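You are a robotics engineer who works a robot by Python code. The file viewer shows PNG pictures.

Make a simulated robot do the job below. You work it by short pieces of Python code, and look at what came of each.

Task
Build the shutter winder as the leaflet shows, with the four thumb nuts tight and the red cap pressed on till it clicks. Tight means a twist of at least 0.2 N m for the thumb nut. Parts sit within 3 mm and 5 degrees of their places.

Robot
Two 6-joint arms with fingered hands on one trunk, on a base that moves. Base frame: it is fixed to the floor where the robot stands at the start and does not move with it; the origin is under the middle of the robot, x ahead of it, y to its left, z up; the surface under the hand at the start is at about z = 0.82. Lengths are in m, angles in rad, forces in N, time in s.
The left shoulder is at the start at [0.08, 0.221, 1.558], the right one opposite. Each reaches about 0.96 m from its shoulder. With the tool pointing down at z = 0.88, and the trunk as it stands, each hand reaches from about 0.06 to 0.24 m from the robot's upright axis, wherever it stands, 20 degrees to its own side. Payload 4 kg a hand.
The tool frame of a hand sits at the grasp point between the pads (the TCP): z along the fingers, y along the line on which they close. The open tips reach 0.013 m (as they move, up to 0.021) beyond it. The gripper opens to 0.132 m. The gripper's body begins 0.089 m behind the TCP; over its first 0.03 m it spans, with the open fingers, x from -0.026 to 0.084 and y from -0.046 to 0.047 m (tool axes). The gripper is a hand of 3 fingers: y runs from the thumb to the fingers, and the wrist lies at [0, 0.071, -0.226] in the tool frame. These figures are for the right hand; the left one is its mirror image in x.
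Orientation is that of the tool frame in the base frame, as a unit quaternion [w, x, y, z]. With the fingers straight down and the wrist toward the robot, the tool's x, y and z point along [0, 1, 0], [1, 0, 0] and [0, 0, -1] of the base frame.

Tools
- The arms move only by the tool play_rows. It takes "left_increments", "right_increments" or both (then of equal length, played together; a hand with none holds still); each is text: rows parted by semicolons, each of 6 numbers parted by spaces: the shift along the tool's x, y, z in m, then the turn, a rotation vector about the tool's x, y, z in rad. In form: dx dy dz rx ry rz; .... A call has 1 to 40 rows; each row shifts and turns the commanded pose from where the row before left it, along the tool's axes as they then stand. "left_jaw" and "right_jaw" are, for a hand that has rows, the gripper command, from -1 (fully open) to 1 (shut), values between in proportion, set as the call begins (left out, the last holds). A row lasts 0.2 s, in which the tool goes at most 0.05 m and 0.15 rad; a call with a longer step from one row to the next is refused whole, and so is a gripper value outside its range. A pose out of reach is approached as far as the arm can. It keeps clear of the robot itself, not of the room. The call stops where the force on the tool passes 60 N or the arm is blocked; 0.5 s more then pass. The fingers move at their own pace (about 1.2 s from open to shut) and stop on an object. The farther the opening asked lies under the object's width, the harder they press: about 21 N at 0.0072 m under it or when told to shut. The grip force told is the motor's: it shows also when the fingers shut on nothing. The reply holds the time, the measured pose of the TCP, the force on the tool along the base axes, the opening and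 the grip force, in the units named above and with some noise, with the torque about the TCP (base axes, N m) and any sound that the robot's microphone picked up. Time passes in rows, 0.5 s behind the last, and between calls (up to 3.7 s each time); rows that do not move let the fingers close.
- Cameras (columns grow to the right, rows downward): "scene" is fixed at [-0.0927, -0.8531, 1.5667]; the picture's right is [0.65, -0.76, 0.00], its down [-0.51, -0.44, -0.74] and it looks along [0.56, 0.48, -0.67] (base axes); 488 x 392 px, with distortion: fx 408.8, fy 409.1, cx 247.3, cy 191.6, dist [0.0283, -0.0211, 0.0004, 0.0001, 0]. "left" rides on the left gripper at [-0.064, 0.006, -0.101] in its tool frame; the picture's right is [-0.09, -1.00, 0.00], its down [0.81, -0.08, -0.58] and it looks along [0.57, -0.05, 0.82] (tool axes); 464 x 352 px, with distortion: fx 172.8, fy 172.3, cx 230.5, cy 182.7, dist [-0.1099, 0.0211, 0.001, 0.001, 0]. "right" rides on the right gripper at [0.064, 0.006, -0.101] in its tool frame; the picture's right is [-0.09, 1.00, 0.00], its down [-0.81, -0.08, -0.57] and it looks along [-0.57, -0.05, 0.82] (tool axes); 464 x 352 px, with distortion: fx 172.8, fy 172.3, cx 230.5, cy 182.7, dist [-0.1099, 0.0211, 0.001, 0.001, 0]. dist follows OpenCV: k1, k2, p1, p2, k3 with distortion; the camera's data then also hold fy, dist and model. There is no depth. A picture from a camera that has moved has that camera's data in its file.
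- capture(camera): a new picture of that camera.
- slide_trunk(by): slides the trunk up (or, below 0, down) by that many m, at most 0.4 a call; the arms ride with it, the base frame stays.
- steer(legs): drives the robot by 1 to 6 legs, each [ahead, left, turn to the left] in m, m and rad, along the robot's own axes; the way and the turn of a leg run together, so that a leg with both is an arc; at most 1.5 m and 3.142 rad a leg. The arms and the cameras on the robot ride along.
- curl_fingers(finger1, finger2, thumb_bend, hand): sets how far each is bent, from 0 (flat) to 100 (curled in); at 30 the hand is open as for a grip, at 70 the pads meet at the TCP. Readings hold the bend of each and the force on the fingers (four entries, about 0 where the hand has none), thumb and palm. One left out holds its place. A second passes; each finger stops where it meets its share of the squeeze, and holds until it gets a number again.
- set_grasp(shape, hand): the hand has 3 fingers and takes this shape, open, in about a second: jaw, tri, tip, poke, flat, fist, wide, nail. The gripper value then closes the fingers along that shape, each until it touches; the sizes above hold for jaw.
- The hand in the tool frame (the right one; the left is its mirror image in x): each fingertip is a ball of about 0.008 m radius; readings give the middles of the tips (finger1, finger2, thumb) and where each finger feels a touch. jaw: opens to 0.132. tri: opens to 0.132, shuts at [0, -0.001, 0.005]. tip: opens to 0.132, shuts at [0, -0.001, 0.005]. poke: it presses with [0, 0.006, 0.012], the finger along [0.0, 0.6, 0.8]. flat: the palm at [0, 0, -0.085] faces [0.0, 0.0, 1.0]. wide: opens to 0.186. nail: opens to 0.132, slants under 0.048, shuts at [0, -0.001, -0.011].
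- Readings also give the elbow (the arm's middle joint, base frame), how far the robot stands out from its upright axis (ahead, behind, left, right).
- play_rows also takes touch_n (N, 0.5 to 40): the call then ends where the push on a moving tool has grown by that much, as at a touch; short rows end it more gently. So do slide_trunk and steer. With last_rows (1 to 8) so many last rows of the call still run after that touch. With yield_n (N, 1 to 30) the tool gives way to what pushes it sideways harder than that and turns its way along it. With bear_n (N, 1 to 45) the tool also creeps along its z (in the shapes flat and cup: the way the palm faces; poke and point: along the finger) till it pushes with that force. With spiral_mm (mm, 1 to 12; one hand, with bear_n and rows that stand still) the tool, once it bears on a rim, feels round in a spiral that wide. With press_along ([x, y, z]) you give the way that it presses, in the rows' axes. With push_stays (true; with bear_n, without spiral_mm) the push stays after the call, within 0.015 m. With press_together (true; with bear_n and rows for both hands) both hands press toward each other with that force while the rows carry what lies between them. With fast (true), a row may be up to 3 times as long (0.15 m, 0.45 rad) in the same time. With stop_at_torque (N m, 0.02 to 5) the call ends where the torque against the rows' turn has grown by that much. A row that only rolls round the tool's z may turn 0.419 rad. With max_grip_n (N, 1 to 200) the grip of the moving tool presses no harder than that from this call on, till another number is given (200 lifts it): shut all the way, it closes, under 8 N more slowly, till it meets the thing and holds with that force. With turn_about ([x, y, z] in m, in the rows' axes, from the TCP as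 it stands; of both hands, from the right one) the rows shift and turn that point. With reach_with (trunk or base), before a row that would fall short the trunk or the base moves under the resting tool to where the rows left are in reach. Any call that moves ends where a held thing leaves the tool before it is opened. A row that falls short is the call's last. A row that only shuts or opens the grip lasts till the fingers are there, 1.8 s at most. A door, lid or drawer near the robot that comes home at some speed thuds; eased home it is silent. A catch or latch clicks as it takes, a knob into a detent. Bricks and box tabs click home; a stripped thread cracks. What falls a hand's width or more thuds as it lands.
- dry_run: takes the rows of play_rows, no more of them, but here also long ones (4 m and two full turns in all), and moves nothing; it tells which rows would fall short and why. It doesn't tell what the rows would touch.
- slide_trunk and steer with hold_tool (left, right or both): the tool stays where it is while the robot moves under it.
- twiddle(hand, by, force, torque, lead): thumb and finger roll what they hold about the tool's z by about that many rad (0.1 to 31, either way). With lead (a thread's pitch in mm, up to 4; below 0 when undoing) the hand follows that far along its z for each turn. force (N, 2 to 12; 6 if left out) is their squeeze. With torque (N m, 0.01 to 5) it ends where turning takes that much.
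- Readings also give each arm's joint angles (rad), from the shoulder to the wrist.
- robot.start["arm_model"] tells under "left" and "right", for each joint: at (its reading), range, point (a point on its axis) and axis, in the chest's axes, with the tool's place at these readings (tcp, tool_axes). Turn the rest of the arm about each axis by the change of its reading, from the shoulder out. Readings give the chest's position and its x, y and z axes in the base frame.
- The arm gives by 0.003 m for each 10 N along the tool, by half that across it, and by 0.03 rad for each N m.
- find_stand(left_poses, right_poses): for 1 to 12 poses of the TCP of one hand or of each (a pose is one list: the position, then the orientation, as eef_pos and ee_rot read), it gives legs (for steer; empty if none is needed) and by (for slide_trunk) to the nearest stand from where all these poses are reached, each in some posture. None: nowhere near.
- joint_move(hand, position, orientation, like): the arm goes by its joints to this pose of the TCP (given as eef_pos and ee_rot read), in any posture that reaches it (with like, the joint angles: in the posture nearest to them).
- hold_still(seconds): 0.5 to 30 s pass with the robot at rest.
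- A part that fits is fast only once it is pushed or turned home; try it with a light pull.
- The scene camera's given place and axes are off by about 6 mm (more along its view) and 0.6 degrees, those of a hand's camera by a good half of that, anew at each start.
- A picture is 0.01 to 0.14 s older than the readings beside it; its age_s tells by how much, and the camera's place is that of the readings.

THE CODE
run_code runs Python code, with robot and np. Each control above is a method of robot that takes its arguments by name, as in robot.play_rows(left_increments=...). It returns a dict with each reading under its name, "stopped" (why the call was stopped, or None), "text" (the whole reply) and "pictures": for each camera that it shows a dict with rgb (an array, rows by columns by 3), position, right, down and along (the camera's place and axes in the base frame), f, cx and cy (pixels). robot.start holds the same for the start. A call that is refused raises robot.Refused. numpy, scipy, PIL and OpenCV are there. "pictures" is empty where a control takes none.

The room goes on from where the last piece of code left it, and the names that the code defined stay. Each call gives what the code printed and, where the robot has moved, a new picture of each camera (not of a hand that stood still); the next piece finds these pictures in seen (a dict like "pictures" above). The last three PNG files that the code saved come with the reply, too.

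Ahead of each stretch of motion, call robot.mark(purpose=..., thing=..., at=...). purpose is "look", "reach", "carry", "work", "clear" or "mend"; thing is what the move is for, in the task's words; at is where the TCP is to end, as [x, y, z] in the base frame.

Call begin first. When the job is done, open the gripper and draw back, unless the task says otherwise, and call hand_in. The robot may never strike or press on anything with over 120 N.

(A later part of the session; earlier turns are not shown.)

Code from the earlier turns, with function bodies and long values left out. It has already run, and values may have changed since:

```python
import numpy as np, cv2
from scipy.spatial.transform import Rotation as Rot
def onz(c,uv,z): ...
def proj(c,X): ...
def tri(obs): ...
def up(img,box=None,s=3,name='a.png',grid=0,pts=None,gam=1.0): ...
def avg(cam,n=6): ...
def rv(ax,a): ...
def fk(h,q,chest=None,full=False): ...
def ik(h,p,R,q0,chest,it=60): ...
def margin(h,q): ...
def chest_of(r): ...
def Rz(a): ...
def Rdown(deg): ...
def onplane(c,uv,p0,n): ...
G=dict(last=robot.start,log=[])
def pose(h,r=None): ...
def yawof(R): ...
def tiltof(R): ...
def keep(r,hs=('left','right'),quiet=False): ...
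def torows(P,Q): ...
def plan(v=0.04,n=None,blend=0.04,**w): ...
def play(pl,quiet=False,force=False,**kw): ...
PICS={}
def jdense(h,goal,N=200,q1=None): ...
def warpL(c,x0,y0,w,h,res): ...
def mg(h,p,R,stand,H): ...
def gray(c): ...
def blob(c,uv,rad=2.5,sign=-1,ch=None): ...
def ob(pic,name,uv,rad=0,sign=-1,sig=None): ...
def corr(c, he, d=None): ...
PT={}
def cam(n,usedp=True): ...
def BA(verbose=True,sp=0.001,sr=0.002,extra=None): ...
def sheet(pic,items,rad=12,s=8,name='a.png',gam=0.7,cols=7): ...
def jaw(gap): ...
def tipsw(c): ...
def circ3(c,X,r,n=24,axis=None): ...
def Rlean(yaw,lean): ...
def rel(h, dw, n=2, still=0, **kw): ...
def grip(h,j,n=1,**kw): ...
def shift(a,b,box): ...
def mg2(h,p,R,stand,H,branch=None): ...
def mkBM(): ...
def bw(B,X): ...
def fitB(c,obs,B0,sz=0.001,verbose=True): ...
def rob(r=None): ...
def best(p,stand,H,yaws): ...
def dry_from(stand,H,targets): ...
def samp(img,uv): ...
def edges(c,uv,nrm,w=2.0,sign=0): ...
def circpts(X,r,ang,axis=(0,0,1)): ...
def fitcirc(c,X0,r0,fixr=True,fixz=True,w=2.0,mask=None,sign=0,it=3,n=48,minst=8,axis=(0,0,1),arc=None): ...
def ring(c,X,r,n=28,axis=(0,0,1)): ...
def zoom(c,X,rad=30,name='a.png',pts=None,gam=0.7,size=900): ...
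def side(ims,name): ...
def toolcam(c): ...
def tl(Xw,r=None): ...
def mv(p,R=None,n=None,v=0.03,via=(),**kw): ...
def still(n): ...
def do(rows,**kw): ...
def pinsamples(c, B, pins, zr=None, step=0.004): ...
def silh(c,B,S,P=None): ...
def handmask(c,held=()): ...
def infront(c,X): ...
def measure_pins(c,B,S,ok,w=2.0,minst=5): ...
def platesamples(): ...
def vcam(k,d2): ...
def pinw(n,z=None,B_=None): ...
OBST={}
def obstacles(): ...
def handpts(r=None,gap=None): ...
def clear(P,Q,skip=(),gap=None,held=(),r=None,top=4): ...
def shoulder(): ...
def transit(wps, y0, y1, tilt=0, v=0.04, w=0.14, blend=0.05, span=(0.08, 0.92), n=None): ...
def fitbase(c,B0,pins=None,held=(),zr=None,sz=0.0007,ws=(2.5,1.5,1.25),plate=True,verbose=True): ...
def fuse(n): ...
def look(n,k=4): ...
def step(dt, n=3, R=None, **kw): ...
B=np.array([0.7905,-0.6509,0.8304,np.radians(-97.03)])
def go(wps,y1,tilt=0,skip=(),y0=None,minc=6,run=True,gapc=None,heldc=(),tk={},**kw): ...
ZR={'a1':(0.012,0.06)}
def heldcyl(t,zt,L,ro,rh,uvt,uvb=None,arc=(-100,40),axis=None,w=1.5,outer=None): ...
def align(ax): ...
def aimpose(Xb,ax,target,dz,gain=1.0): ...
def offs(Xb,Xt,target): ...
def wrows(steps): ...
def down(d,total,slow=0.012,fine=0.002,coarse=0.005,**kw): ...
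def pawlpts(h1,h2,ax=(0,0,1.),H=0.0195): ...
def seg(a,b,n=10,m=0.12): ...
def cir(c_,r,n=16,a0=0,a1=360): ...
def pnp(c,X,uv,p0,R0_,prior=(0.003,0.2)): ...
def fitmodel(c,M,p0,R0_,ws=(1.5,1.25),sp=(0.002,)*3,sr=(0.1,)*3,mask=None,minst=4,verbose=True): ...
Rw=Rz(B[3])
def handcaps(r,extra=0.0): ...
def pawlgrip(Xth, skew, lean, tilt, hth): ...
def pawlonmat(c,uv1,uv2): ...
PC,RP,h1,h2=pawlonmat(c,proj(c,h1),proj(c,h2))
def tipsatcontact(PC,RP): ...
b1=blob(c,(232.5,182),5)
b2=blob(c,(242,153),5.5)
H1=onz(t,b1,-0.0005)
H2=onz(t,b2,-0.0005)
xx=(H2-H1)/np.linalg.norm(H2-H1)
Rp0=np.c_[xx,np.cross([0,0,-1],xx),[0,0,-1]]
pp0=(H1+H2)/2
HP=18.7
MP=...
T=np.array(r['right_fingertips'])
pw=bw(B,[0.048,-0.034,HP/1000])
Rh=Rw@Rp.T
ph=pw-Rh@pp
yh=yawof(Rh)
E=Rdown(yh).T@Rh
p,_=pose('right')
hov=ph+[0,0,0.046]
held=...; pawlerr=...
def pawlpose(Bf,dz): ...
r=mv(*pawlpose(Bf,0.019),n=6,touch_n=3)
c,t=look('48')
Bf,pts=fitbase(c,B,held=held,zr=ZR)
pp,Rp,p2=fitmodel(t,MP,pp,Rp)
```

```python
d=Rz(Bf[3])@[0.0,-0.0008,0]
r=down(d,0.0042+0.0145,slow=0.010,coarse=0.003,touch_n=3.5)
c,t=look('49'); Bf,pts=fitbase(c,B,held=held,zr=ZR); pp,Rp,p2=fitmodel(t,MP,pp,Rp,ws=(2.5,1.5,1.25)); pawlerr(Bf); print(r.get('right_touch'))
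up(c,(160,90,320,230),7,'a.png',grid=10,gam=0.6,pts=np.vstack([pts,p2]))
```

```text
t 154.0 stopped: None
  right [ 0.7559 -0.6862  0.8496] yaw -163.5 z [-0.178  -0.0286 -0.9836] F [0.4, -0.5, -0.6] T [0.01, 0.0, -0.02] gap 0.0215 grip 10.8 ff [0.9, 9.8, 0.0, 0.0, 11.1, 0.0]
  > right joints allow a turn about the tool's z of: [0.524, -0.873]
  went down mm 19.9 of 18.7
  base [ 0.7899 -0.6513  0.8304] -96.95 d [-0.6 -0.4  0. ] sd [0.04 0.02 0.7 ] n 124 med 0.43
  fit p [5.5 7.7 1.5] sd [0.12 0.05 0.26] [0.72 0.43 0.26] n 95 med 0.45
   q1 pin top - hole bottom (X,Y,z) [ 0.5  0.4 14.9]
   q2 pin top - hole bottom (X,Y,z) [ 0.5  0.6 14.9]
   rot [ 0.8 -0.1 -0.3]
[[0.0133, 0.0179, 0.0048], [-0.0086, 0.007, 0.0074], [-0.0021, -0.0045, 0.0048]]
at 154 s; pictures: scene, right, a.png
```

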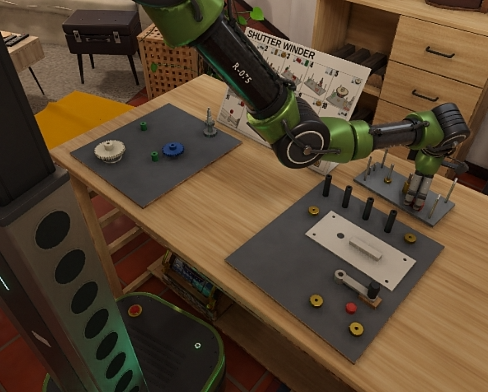

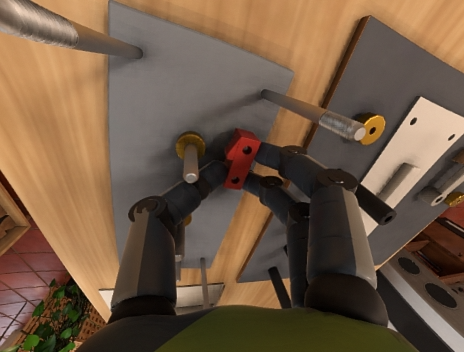

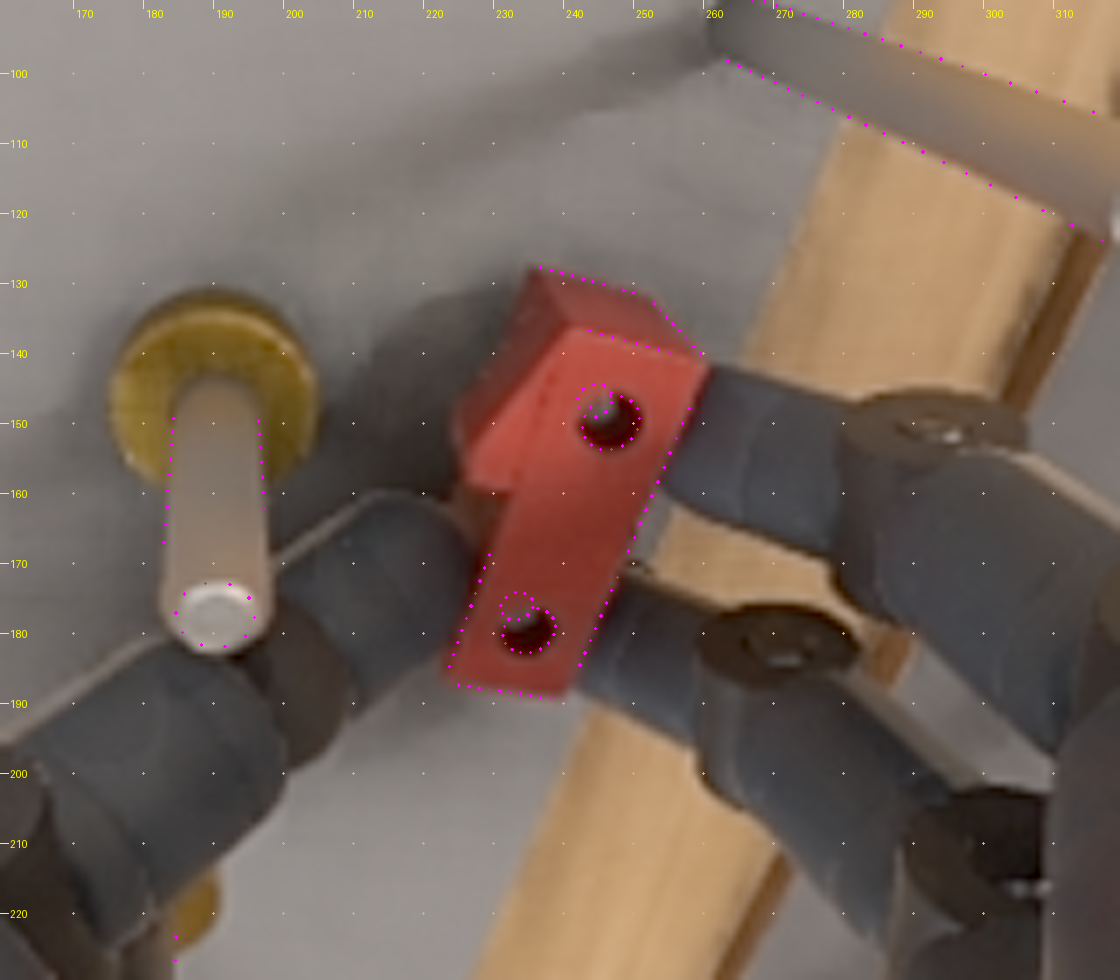

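```python
robot.mark(purpose='clear',thing='red pawl',at=[0.756,-0.686,0.96])
r=keep(robot.curl_fingers(hand='right',finger1=56,finger2=63,thumb_bend=65.5),('right',)); print(r['right_fingertips'])
c,t=look('50'); Bf,pts=fitbase(c,B,held=held,zr=ZR); pp,Rp,p2=fitmodel(t,MP,pp,Rp,ws=(2.5,1.5,1.25)); pawlerr(Bf)
up(c,(160,90,320,230),7,'a.png',grid=10,gam=0.6,pts=p2)
# roller grips
def tipsfor(rad,Reff=0.0065): return np.array([[0.012,np.sqrt((rad+Reff)**2-0.012**2)+0.001,0.005],[-0.012,np.sqrt((rad+Reff)**2-0.012**2)+0.001,0.005],[0,-(rad+Reff)+0.001,0.0037]])
rr=dict(G['last'],right_shape='jaw',right_fingertips=tipsfor(0.0085)+[[0,.005,0],[0,.005,0],[0,-.005,0]])
for n in ['r1','r2']:
    for y in [68,73,78,83,88,93,98]:
        R=Rdown(y)@rv((1,0,0),np.radians(0)); print(n,y,clear([pinw(n,0.013+z)-R@[0,0.001,0.0045] for z in (0.002,0.015,0.03)],[R]*3,r=rr,skip=(n,),top=3),best(pinw(n,0.02),rob(),1.448,[y]))
```

```text
t 155.4 stopped: None
  right [ 0.7558 -0.6864  0.8491] yaw -163.5 z [-0.178  -0.0286 -0.9836] F [0.0, -0.6, 1.0] T [0.0, -0.02, -0.01] gap 0.034 grip 0.3 ff [0.0, 0.0, 0.0, 0.0, 0.8, 0.0]
[[0.012, 0.0323, 0.0055], [-0.012, 0.0189, 0.0066], [0.0, -0.016, 0.0038]]
  base [ 0.7899 -0.6513  0.8304] -96.96 d [-0.6 -0.4  0. ] sd [0.05 0.02 0.7 ] n 122 med 0.43
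  fit p [5.4 7.3 2.1] sd [0.12 0.05 0.25] [0.69 0.41 0.26] n 99 med 0.39
   q1 pin top - hole bottom (X,Y,z) [ 0.5  0.  16. ]
   q2 pin top - hole bottom (X,Y,z) [ 0.5 -0.2 16. ]
   rot [ 2.4 -0.   0.6]
r1 68 [('r2', 2.8), ('leaflet', 5.6), ('a1', 8.6)] [0.36]
r1 73 [('a1', 4.3), ('r2', 4.4), ('leaflet', 9.0)] [0.41]
r1 78 [('a1', 0.1), ('r2', 6.1), ('table', 9.6)] [0.45]
r1 83 [('a1', -4.1), ('r2', 7.6), ('table', 9.6)] [0.49]
r1 88 [('a1', -8.0), ('r2', 9.2), ('table', 9.6)] [0.54]
r1 93 [('a1', -11.1), ('table', 9.6), ('r2', 10.8)] [0.59]
r1 98 [('a1', -11.4), ('table', 9.6), ('s1', 10.3)] [0.64]
r2 68 [('a1', -11.4), ('leaflet', -11.1), ('table', 9.6)] [0.42]
r2 73 [('a1', -11.0), ('leaflet', -7.9), ('table', 9.6)] [0.46]
r2 78 [('a1', -7.9), ('leaflet', -4.1), ('r1', 9.2)] [0.5]
r2 83 [('a1', -4.0), ('leaflet', -0.6), ('r1', 7.6)] [0.54]
r2 88 [('a1', 0.2), ('leaflet', 3.1), ('r1', 6.0)] [0.58]
r2 93 [('a1', 4.4), ('r1', 4.4), ('leaflet', 6.2)] [0.63]
r2 98 [('r1', 2.8), ('a1', 8.6), ('table', 9.6)] [0.67]
at 155 s; pictures: scene, right, a.png
```

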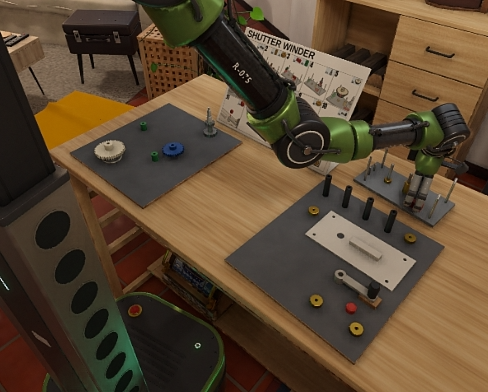

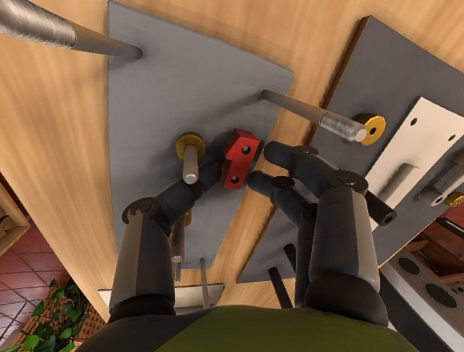

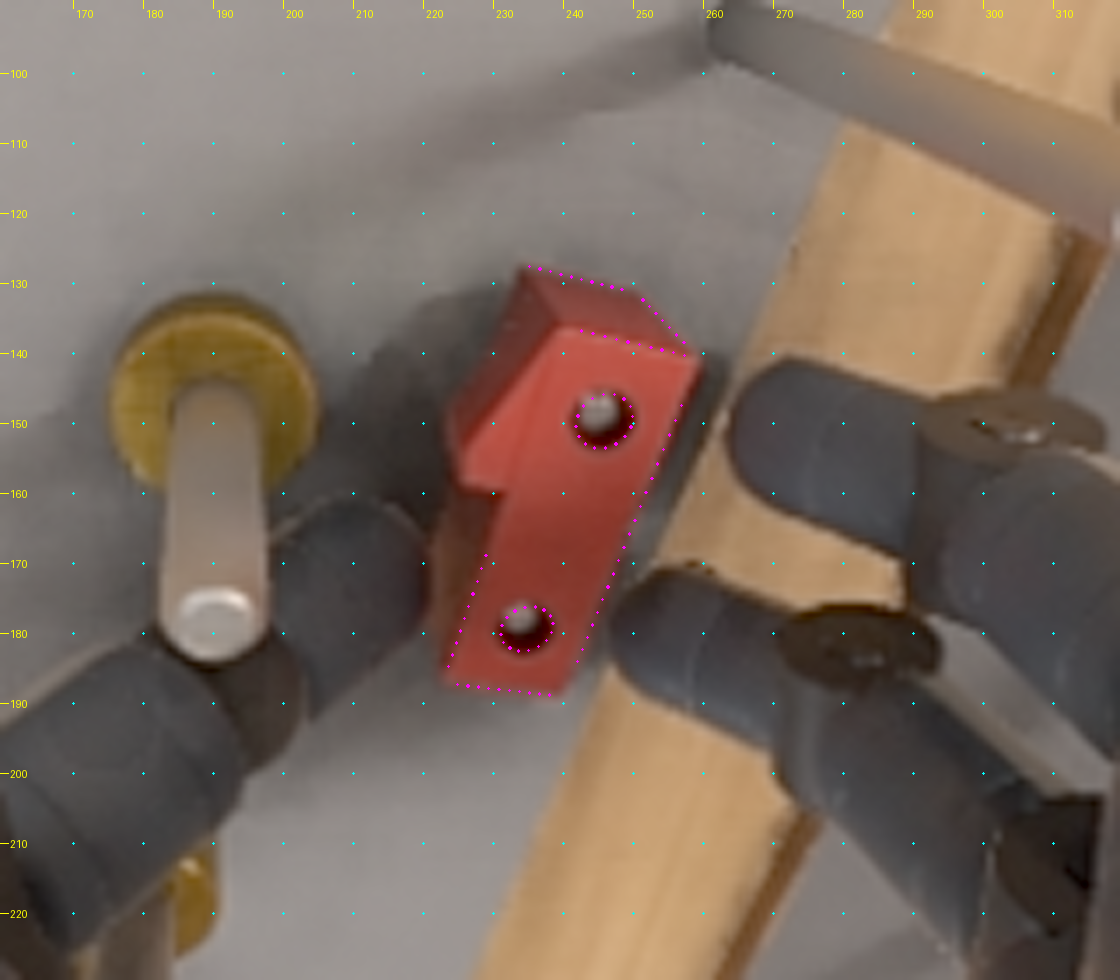

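```python
print('leaflet corners',tri([(cam('3R'),(369.3,142.3)),(cam('9R'),(394,135)),(cam('12R'),(118.5,73)),(cam('7R'),(448,84))]),tri([(cam('1S'),(370.5,68.5)),(cam('9R'),(427,177.5)),(cam('1R'),(75,221.5))]))
pa=bw(B,[0.048,-0.034,0]); OBST['pawl1']=tuple(pinw('q1')[:2])+(0.008,0.83,0.85); OBST['pawl2']=tuple(pinw('q2')[:2])+(0.009,0.83,0.85)
p,_=pose('right'); X=PT['g1']; hov=np.r_[X[:2],0.895]
robot.mark(purpose='reach',thing='green roller',at=[float(X[0]),float(X[1]),0.845])
pl=go([(np.r_[p[:2],0.975],0.03),((0.68,-0.55,0.98),0.06),((0.52,-0.18,0.965),0.06),(np.r_[hov[:2],0.94],0.03),hov],188,tilt=50,run=False,tk=dict(span=(0.11,0.96),v=0.04,w=0.22))
print(robot.dry_run(right_increments=torows(*pl['right']))['text'].split('\n')[0])
print(np.round(pl['right'][0][:6],3),[round(tiltof(R),1) for R in pl['right'][1][:6]])
```

```text
leaflet corners (array([ 0.717 , -0.4558,  0.8217]), [array([-1.14, -0.31]), array([1.55, 1.9 ]), array([0.3 , 0.47]), array([-0.72, -1.89])]) (array([ 0.7875, -0.4474,  1.0203]), [array([-23.28,  32.76]), array([-54.11, 121.84]), array([-70.86, -67.43])])
  clear [('pawl1', 1.2), ('w2', 3.1), ('w3', 4.0), ('pawl2', 4.8), ('a3', 6.1)]
  check right rows 35 minmargin 0.00 endmargin 0.54 maxerr 0.0000 maxdq 0.20 q [-1.02 -0.04  0.    1.86 -0.6  -1.47 -2.11]
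every row is in reach
[[ 0.755 -0.687  0.85 ]
 [ 0.755 -0.687  0.858]
 [ 0.755 -0.687  0.882]
 [ 0.755 -0.687  0.922]
 [ 0.754 -0.684  0.961]
 [ 0.739 -0.656  0.976]] [np.float64(10.4), np.float64(10.4), np.float64(10.4), np.float64(10.4), np.float64(10.3), np.float64(9.0)]
at 155 s; pictures: scene
```

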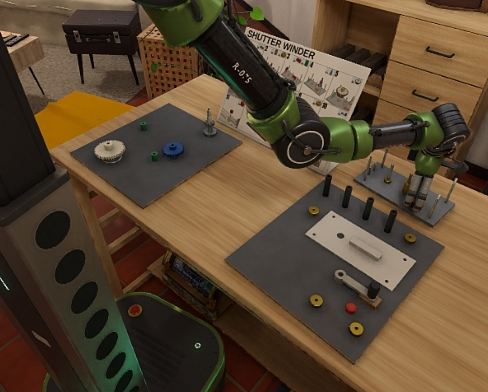

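```python
print(tri([(cam('1S'),(370.5,68.5)),(cam('1R'),(75,221.5))]),onplane(cam('1S'),(370.5,68.5),(0.717,-0.457,0.82),(0.03,1,0)))
r=mv(p+[0,0,0.06],n=5)
p,_=pose('right')
r=go([(np.r_[p[:2],0.975],0.03),((0.68,-0.55,0.98),0.06),((0.53,-0.18,0.965),0.06),(np.r_[hov[:2],0.94],0.03),hov],188,tilt=55,tk=dict(span=(0.05,0.96),v=0.04,w=0.22),fast=True)
r=keep(robot.set_grasp(shape='jaw',hand='right'),('right',))
c,t=look('51'); X,r_,inf=fitcirc(c,X,0.010,w=2.5,fixr=False); Xh,rh,ih=fitcirc(c,X,0.003,w=1.5,fixr=False); print(X,r_,inf['rms'],Xh,rh,tl(X))
zoom(c,X,25,'a.png',pts=np.vstack([ring(c,X,r_),ring(c,np.r_[X[:2],0.8275],r_)]))
```

```text
(array([ 0.8649, -0.4569,  1.0844]), [array([ 0.02, -0.35]), array([-0.36, -0.58])]) [ 0.8549 -0.4611  1.0885]
  check right rows 5 minmargin 0.64 endmargin 0.64 maxerr 0.0000 maxdq 0.08 q [ 0.76  0.5   0.    1.19  0.4  -1.37  2.28]
t 157.0 stopped: None
  right [ 0.7559 -0.6856  0.909 ] yaw -163.4 z [-0.1816 -0.0236 -0.9831] F [1.3, 0.9, 1.3] T [-0.02, 0.0, -0.03] gap 0.0359 grip 0.1 ff [0.0, 0.0, 0.1, 0.0, 0.0, 0.0]
  > right joints allow a turn about the tool's z of: [0.524, -1.396]
  err right [ 0.4531  1.3271 -0.9433] mm [0.4244 0.2235 0.1211] deg
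  clear [('a2', 17.0), ('a3', 22.4), ('s4', 24.4), ('blue', 25.9), ('g1', 32.8)]
  check right rows 34 minmargin 0.07 endmargin 0.54 maxerr 0.0000 maxdq 0.20 q [-1.02 -0.04  0.    1.86 -0.6  -1.47 -2.11]
t 164.3 stopped: None
  right [ 0.4531 -0.0516  0.8917] yaw -172.3 z [-0.0024 -0.0058 -1.    ] F [0.2, -0.1, 0.0] T [0.06, -0.05, -0.03] gap 0.0359 grip 0.0 ff [0.1, 0.1, 0.0, 0.1, 0.0, 0.0]
  > right joints allow a turn about the tool's z of: [0.873, -0.698]
  err right [-0.9282 -2.4935 -3.3   ] mm [-0.3346  0.1391 -0.2964] deg
t 165.2 stopped: None
  right [ 0.4531 -0.0515  0.8917] yaw -172.3 z [-0.0039 -0.0045 -1.    ] F [0.6, -0.6, -0.9] T [0.0, -0.03, 0.0] gap 0.1222 grip 0.1 ff [0.1, 0.0, 0.1, 0.0, 0.0, 0.0]
[ 0.4536 -0.0494  0.8481] 0.009501905895812573 0.06 [ 0.4538 -0.0493  0.8481] 0.002980761044679566 [-0.0024 -0.0011  0.0447]
at 165 s; pictures: scene, right, a.png
```

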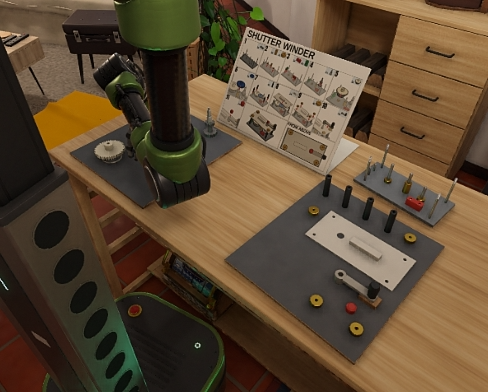

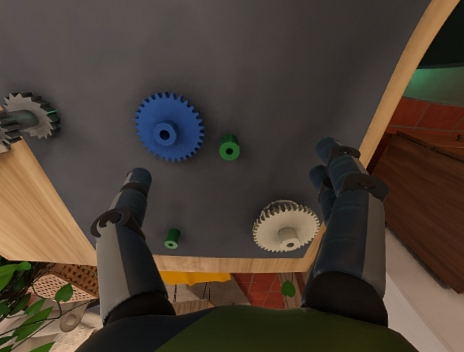

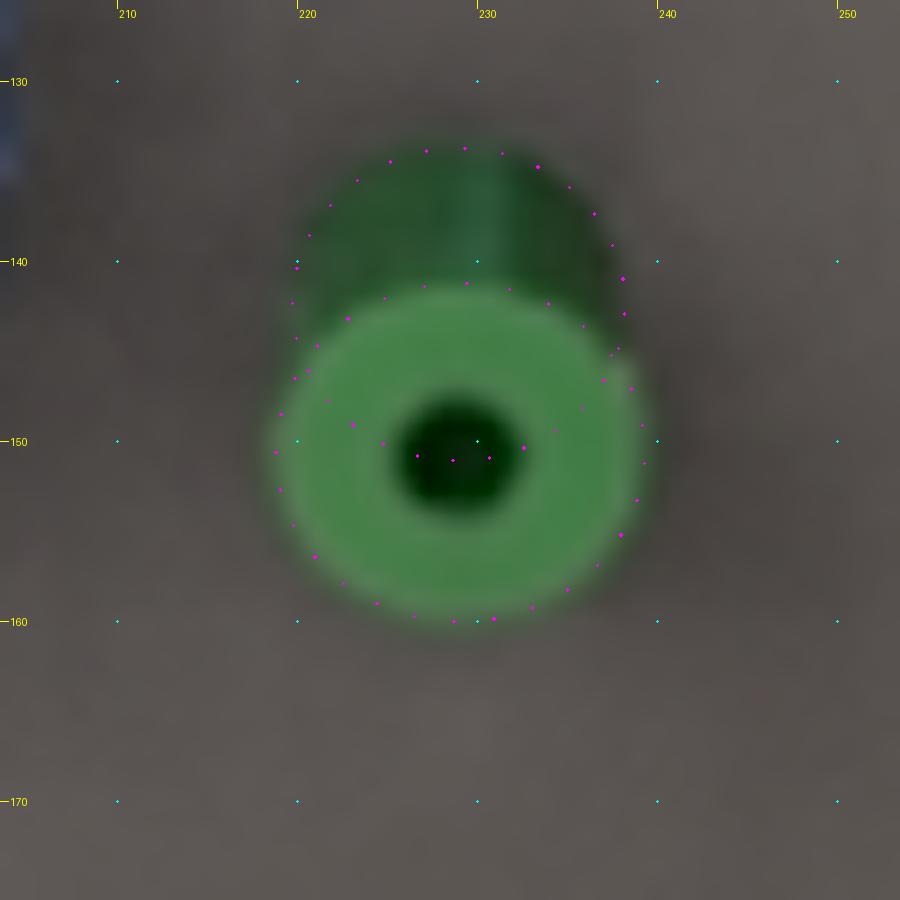

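```python
LF0=np.array([0.717,-0.457,0.82]); LFu=np.array([0.483,0,0.876]); LFy=np.array([0.015,1,0.])
ob('51R','g1',proj(c,Xh),sig=0.3); ob('51R','blue',(164,134.3),5); ob('51R','g2',(171.3,243.7),2.5); ob('51R','drum',(289.3,246),3)
OBST['blue']=(PT['blue'][0],PT['blue'][1],0.035,0.826,0.844); OBST['bluehub']=(PT['blue'][0],PT['blue'][1],0.010,0.826,0.857)
R=Rdown(218); tg=np.r_[X[:2],0.846]-R@[0,0.0015,0]
pl=plan(right=[(np.r_[tg[:2],0.875],R,0.01),(np.r_[tg[:2],0.862],R)],n=8); r=play(pl,right_jaw=jaw(0.028)); G['yaw']=218
c,t=look('52'); X,_,inf=fitcirc(c,X,0.0095,w=2.5); print(X,tl(X),inf['rms'])
tg=np.r_[X[:2],0.8455]-R@[0,0.0015,0]; pl=plan(right=[(tg,R)],n=4); print(clear(*pl['right'],skip=('g1',)))
r=play(pl,touch_n=2.5)
c,t=look('53'); X,_,inf=fitcirc(c,X,0.0095,w=2.5); print(X,tl(X),inf['rms']); zt=tl(X)[2]
up(c,(170,120,300,220),8,'a.png',grid=10,gam=0.7,pts=np.vstack([ring(c,X,0.0095),ring(c,np.r_[X[:2],0.826],0.0095)]))
```

```text
check right rows 8 minmargin 0.38 endmargin 0.39 maxerr 0.0000 maxdq 0.11 q [-0.94 -0.11  0.    1.84 -0.33 -1.11 -2.61]
t 167.6 stopped: None
  right [ 0.4571 -0.0462  0.863 ] yaw -141.8 z [ 0.0063 -0.0008 -1.    ] F [0.2, -0.1, 0.5] T [0.03, 0.0, 0.03] gap 0.027 grip 0.1 ff [0.0, 0.1, 0.1, 0.0, 0.0, 0.0]
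  > right joints allow a turn about the tool's z of: [1.571, -0.175]
  err right [2.2726 2.232  1.    ] mm [-0.0477 -0.359   0.2017] deg
[ 0.4547 -0.0481  0.8481] [-0.0003  0.0033  0.0148] 0.09
[('blue', 5.0), ('table', 5.6), ('bluehub', 28.1), ('drum', 60.3)]
  check right rows 4 minmargin 0.39 endmargin 0.41 maxerr 0.0000 maxdq 0.02 q [-0.94 -0.11  0.    1.79 -0.34 -1.06 -2.59]
t 169.1 stopped: None
  right [ 0.4551 -0.0463  0.8446] yaw -141.7 z [-0.0063  0.0008 -1.    ] F [0.0, 0.4, -0.3] T [0.02, 0.0, -0.03] gap 0.0267 grip 0.0 ff [0.1, 0.1, 0.0, 0.0, 0.0, 0.1]
  > right joints allow a turn about the tool's z of: [1.571, -0.175]
  err right [-0.8211  0.8905 -0.9   ] mm [0.0477 0.3592 0.3048] deg
[ 0.4538 -0.0482  0.8481] [ 0.0005  0.0016 -0.0029] 0.12
at 169 s; pictures: scene, right, a.png
```

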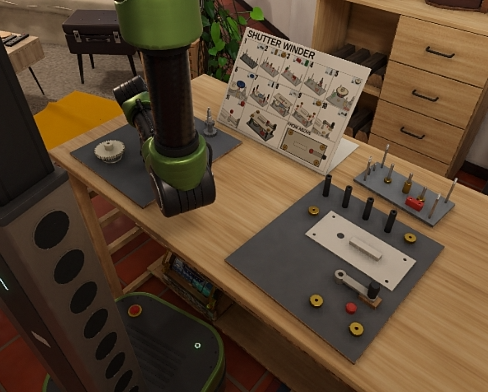

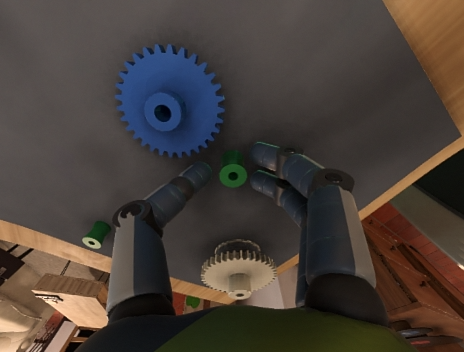

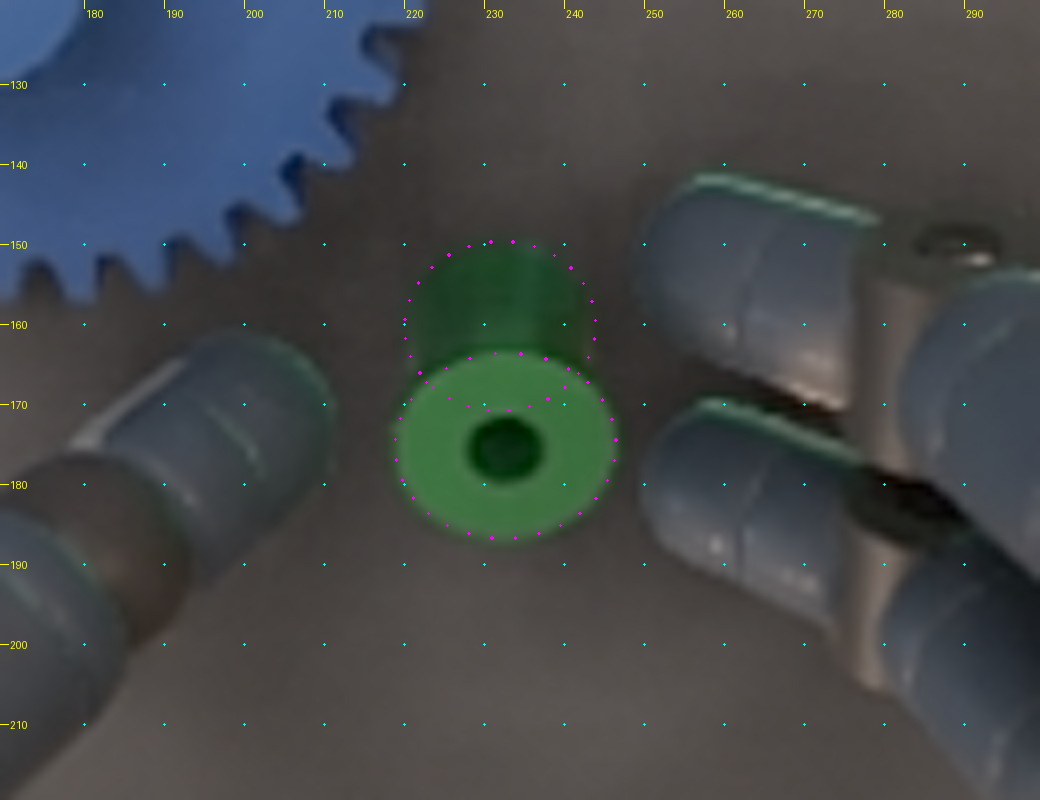

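```python
r=grip('right',jaw(0.002),1); print(r['right_fingertips'],r.get('right_touch'))
robot.mark(purpose='carry',thing='green roller',at=[float(v) for v in pinw('r2',0.02)])
r=rel('right',(0,0,0.010),2,1); print(r['right_fingertips'],r.get('right_touch'))
c,t=look('54'); b=blob(c,(234,176),6)
Xt,Xb,pts=heldcyl(t,zt,0.022,0.0095,0.003,b,b+[-1,-15.5],arc=(-95,0),outer=0.0095,w=2)
up(c,(195,135,275,215),10,'a.png',grid=10,gam=0.6,pts=pts)
```

```text
t 171.3 stopped: None
  right [ 0.4549 -0.046   0.8445] yaw -141.7 z [-0.0054  0.0026 -1.    ] F [0.7, 0.6, -0.1] T [0.01, 0.01, 0.02] gap 0.009 grip 21.0 ff [11.0, 10.6, 0.0, 0.1, 20.2, 0.1]
  > right joints allow a turn about the tool's z of: [1.571, -0.175]
[[0.0123, 0.0102, 0.0053], [-0.0122, 0.0101, 0.0045], [-0.0001, -0.0115, 0.0032]] [[0.008, 0.0064, 0.0052], [-0.008, 0.0059, 0.0052], [-0.0002, -0.0064, 0.0025]]
t 172.1 stopped: None
  right [ 0.4548 -0.0475  0.8552] yaw -141.7 z [-0.0054  0.0026 -1.    ] F [-0.7, -0.4, -0.6] T [0.0, -0.01, -0.07] gap 0.009 grip 21.1 ff [11.1, 10.7, 0.1, 0.0, 20.2, 0.0]
  > right joints allow a turn about the tool's z of: [1.571, -0.175]
[[0.0123, 0.0102, 0.0053], [-0.0122, 0.0101, 0.0045], [-0.0001, -0.0115, 0.0032]] [[0.0082, 0.0068, 0.0048], [-0.0076, 0.0064, 0.0052], [-0.0002, -0.0061, 0.0035]]
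  top [-1.2  3.  -2.9] 0.26 bottom [-0.4  1.8 19.1] 0.27 29 lean [ 2.1 -3.1]
at 172 s; pictures: scene, right, a.png
```

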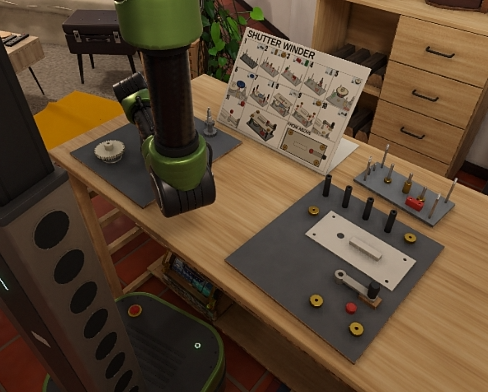

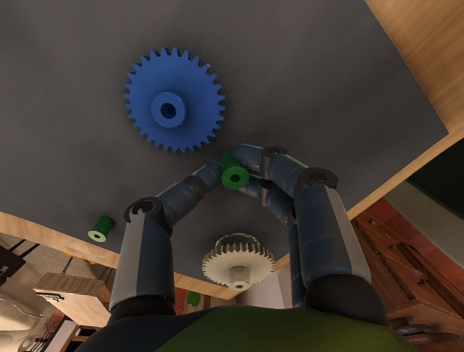

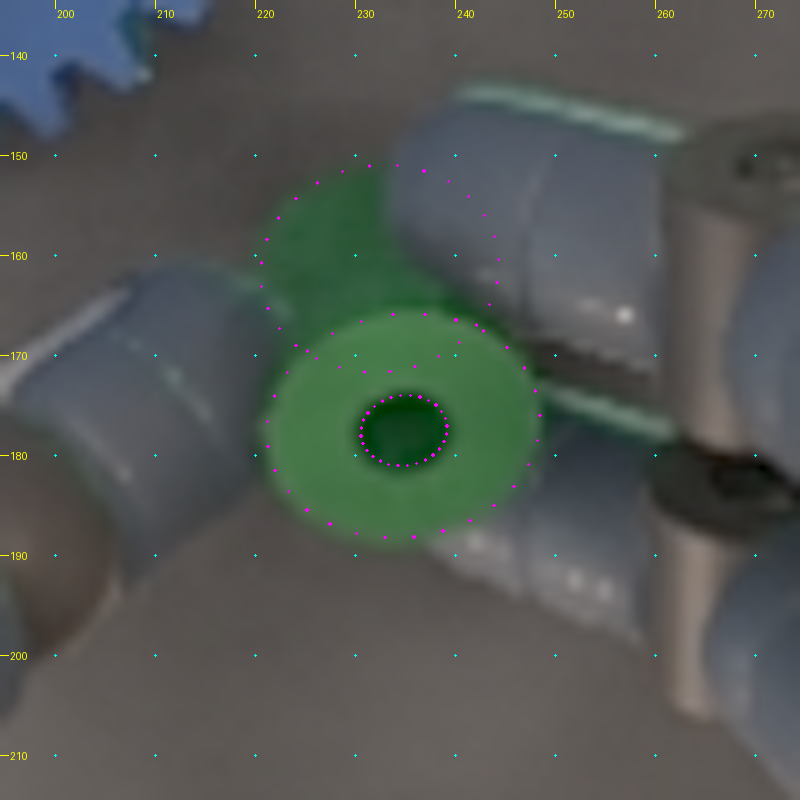

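```python
def heldcyl2(t,zt,L,ro,rh,uvt,uvb,zg=0.0045,**kw):
    # as heldcyl, with the depth set so that the axis lies in the hand's middle plane where the tips hold it
    import io,contextlib
    for k in range(3):
        with contextlib.redirect_stdout(io.StringIO()): Xt,Xb,_=heldcyl(t,zt,L,ro,rh,uvt,uvb,**kw)
        x=Xt[0]+(Xb[0]-Xt[0])*(zg-zt)/L; zt+=x/0.6*0.8
    return heldcyl(t,zt,L,ro,rh,uvt,uvb,**kw)
Xt,Xb,pts=heldcyl2(t,zt,0.022,0.0095,0.003,b,b+[-1,-15.5],arc=(-95,0),outer=0.0095,w=2)
del OBST['g1']
ax=Xb-Xt; ax[0]*=0.3; E=align(ax)
for y in [64,67,70,73]:
    R=Rdown(y)@E; print(y,clear([pinw('r1',z)-R@Xb for z in (0.004,0.015,0.03)],[R]*3,skip=('r1',),top=4),clear([pinw('r1',z)-R@Xb for z in (0.004,0.015,0.03)],[R]*3,skip=('r1',),top=2,gap=0.022),best(pinw('r1',0.02),rob(),1.448,[y]))
```

```text
top [-0.3  3.  -4.7] 0.16 bottom [ 0.3  2.  17.3] 0.32 29 lean [ 1.5 -2.7]
64 [('r2', -0.3), ('leaflet', 0.9), ('table', 11.4), ('a1', 12.0)] [('leaflet', 0.9), ('r2', 2.8)] [0.33]
67 [('r2', 0.1), ('leaflet', 1.9), ('a1', 9.5), ('table', 11.4)] [('leaflet', 1.9), ('r2', 3.8)] [0.36]
70 [('r2', 0.6), ('leaflet', 3.1), ('a1', 7.0), ('table', 11.4)] [('leaflet', 3.1), ('r2', 4.9)] [0.38]
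73 [('r2', 1.1), ('a1', 4.5), ('leaflet', 4.6), ('table', 11.4)] [('leaflet', 4.6), ('a1', 4.7)] [0.41]
at 172 s; pictures: none, as the robot has not moved
```

```python
ims=[]
for k in ['2S','3S','11S','18S']:
    c_=cam(k); st=PICS[k]['state']; p,R=pose('right',st); pts=[]
    for X_,rad in [((0,0,-0.125),0.046),((0,0.02,-0.16),0.055),((0,0.071,-0.226),0.055),((0.064,0.006,-0.112),0.024)]: pts.append(circ3(c_,p+R@np.array(X_),rad,40))
    uv=proj(c_,p+R@[0,0.03,-0.15]); ims.append(up(c_,(uv[0]-50,uv[1]-60,uv[0]+50,uv[1]+55),7,None,pts=np.vstack(pts),gam=0.6))
side(ims[:2],'a.png'); side(ims[2:],'b.png')
```

```text
at 172 s; pictures: a.png, b.png
```

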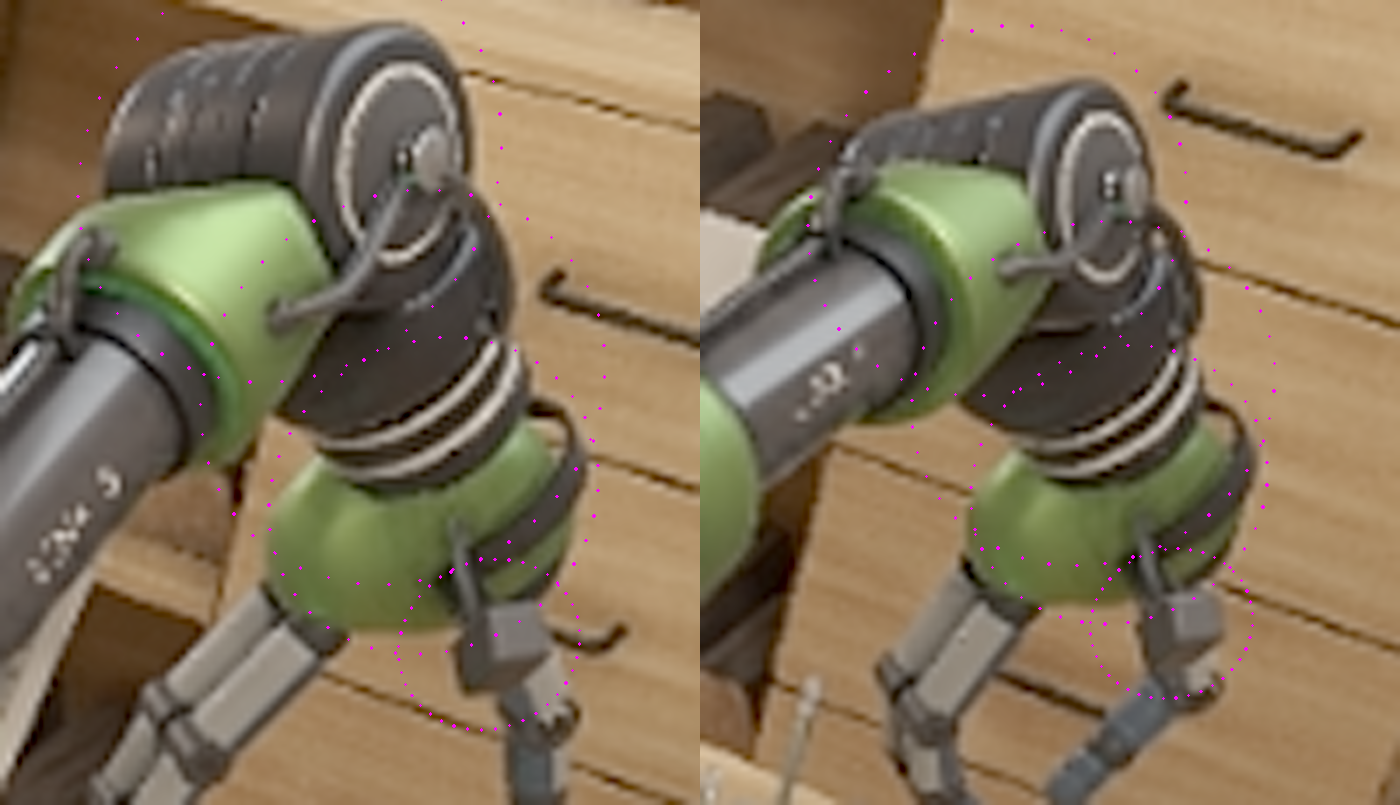

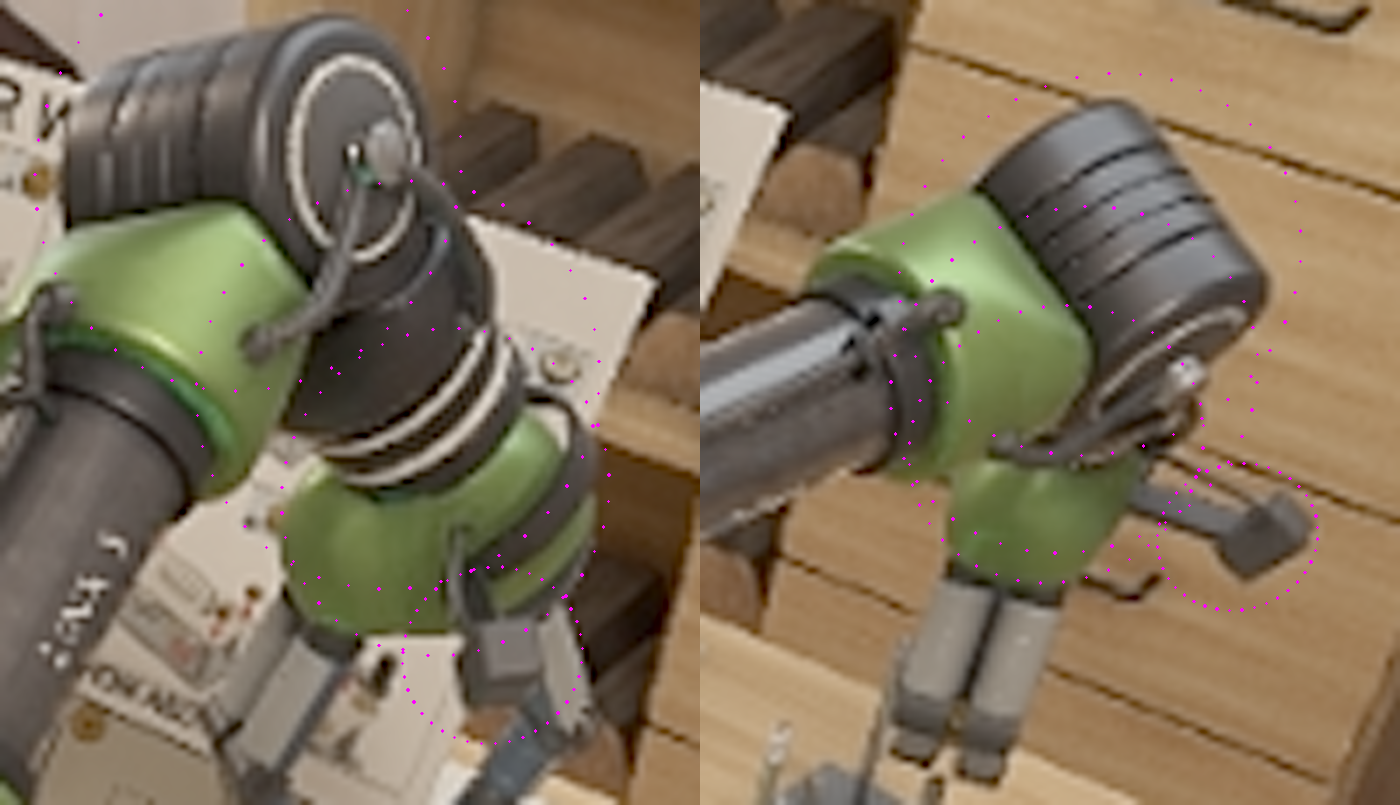

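```python
def leafd(W):
    d=W-LF0; u=np.clip(d@LFu,0,0.303); v=np.clip(d@LFy,0,0.43); return np.linalg.norm(d-u[:,None]*LFu-v[:,None]*LFy,axis=1)
def wristclear(p,R,q0=None):
    chs=chest_of(G['last']); sh=shoulder(); az=np.arctan2(p[1]-sh[1],p[0]-sh[0]); sg=-np.sign((np.radians(yawof(R))-az+np.pi)%(2*np.pi)-np.pi)
    q,e=ik('right',p,R,[rob()[2]-az,.4,0,1.1,0.6*sg,-1.1,2.0*sg],chs); _,_,pts,axs=fk('right',q,chs,True)
    w=p+R@[0,0.071,-0.226]; a6=axs[5]; a5=axs[4]; b=np.cross(a6,a5); t=np.linspace(0,2*np.pi,24)
    cyl=np.vstack([w+s*a6+0.036*(np.outer(np.cos(t),a5)+np.outer(np.sin(t),b)) for s in (-0.04,0,0.04)])
    low=np.array([p+R@(np.array([0,0.071,-0.226])+u*np.array([0,-0.064,0.077])) for u in np.linspace(0.2,1,6)])
    fore=np.array([w+a5*u for u in (0.04,0.07,0.1,0.15)]); palm=p+R@[0,0,-0.12]
    return dict(m=round(margin('right',q),2),cyl=round(leafd(cyl).min()*1000),low=round(leafd(low).min()*1000-39),fore=round(leafd(fore).min()*1000-42),palm=round(leafd(palm[None])[0]*1000-46))
for n,ys in [('r1',[68,72]),('r2',[92,96,100])]:
    for y in ys:
        for ex_ in [0,4]:
            R=Rdown(y)@E@rv((1,0,0),np.radians(ex_)*np.sign(Rot.from_matrix(E).as_rotvec()[0])); zs=(0.012,0.03) if n=='r1' else (0.016,0.03)
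            print(n,y,ex_,[wristclear(pinw(n,z)-R@Xb,R) for z in zs],[x for x in clear([pinw(n,z)-R@Xb for z in zs],[R]*2,skip=(n,),top=4,gap=0.02) if x[0] not in('leaflet','table')])
```

```text
r1 68 0 [{'m': np.float64(0.36), 'cyl': 7, 'low': 26, 'fore': 4, 'palm': 54}, {'m': np.float64(0.31), 'cyl': 14, 'low': 32, 'fore': 9, 'palm': 56}] [('r2', 3.7), ('a1', 9.4), ('s1', 15.0)]
r1 68 4 [{'m': np.float64(0.38), 'cyl': 24, 'low': 42, 'fore': 22, 'palm': 63}, {'m': np.float64(0.33), 'cyl': 30, 'low': 48, 'fore': 27, 'palm': 65}] [('r2', 3.3), ('a1', 9.9), ('s1', 15.2)]
r1 72 0 [{'m': np.float64(0.39), 'cyl': 9, 'low': 27, 'fore': 3, 'palm': 54}, {'m': np.float64(0.35), 'cyl': 16, 'low': 34, 'fore': 9, 'palm': 56}] [('r2', 5.0), ('a1', 5.9), ('s1', 16.4)]
r1 72 4 [{'m': np.float64(0.41), 'cyl': 25, 'low': 42, 'fore': 22, 'palm': 63}, {'m': np.float64(0.36), 'cyl': 31, 'low': 48, 'fore': 27, 'palm': 65}] [('r2', 4.5), ('a1', 6.3), ('s1', 16.6)]
r2 92 0 [{'m': np.float64(0.6), 'cyl': 8, 'low': 25, 'fore': 4, 'palm': 57}, {'m': np.float64(0.57), 'cyl': 14, 'low': 29, 'fore': 8, 'palm': 57}] [('a1', 5.3), ('r1', 6.6), ('s2', 16.7)]
r2 92 4 [{'m': np.float64(0.61), 'cyl': 22, 'low': 38, 'fore': 22, 'palm': 66}, {'m': np.float64(0.57), 'cyl': 27, 'low': 42, 'fore': 26, 'palm': 66}] [('a1', 4.8), ('r1', 6.4), ('s2', 16.9)]
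r2 96 0 [{'m': np.float64(0.64), 'cyl': 11, 'low': 27, 'fore': 5, 'palm': 57}, {'m': np.float64(0.6), 'cyl': 17, 'low': 31, 'fore': 10, 'palm': 57}] [('r1', 5.4), ('a1', 8.6), ('s2', 15.3)]
r2 96 4 [{'m': np.float64(0.64), 'cyl': 24, 'low': 39, 'fore': 23, 'palm': 66}, {'m': np.float64(0.6), 'cyl': 29, 'low': 43, 'fore': 27, 'palm': 66}] [('r1', 5.2), ('a1', 8.4), ('s2', 15.5)]
r2 100 0 [{'m': np.float64(0.67), 'cyl': 14, 'low': 29, 'fore': 7, 'palm': 57}, {'m': np.float64(0.64), 'cyl': 20, 'low': 34, 'fore': 12, 'palm': 57}] [('r1', 4.1), ('a1', 11.9), ('s2', 13.9)]
r2 100 4 [{'m': np.float64(0.67), 'cyl': 26, 'low': 41, 'fore': 24, 'palm': 66}, {'m': np.float64(0.63), 'cyl': 31, 'low': 45, 'fore': 28, 'palm': 66}] [('r1', 4.0), ('a1', 12.0), ('s2', 14.1)]
at 172 s; pictures: none, as the robot has not moved
```

```python
import os
s=avg('scene',4); up(s,None,2,'a.png')
c,t=look('55'); up(c,None,2,'b.png')
print(Xt,Xb,Rot.from_matrix(E).as_rotvec())
print(pinw('r1'),pinw('r2'),pinw('a1'))
```

```text
[-0.0003  0.003  -0.0047] [0.0003 0.002  0.0173] [-0.0472 -0.0079  0.    ]
[ 0.7911 -0.5482  0.8544] [ 0.8149 -0.5511  0.8544] [ 0.7966 -0.6013  0.8934]
at 172 s; pictures: a.png, b.png
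```

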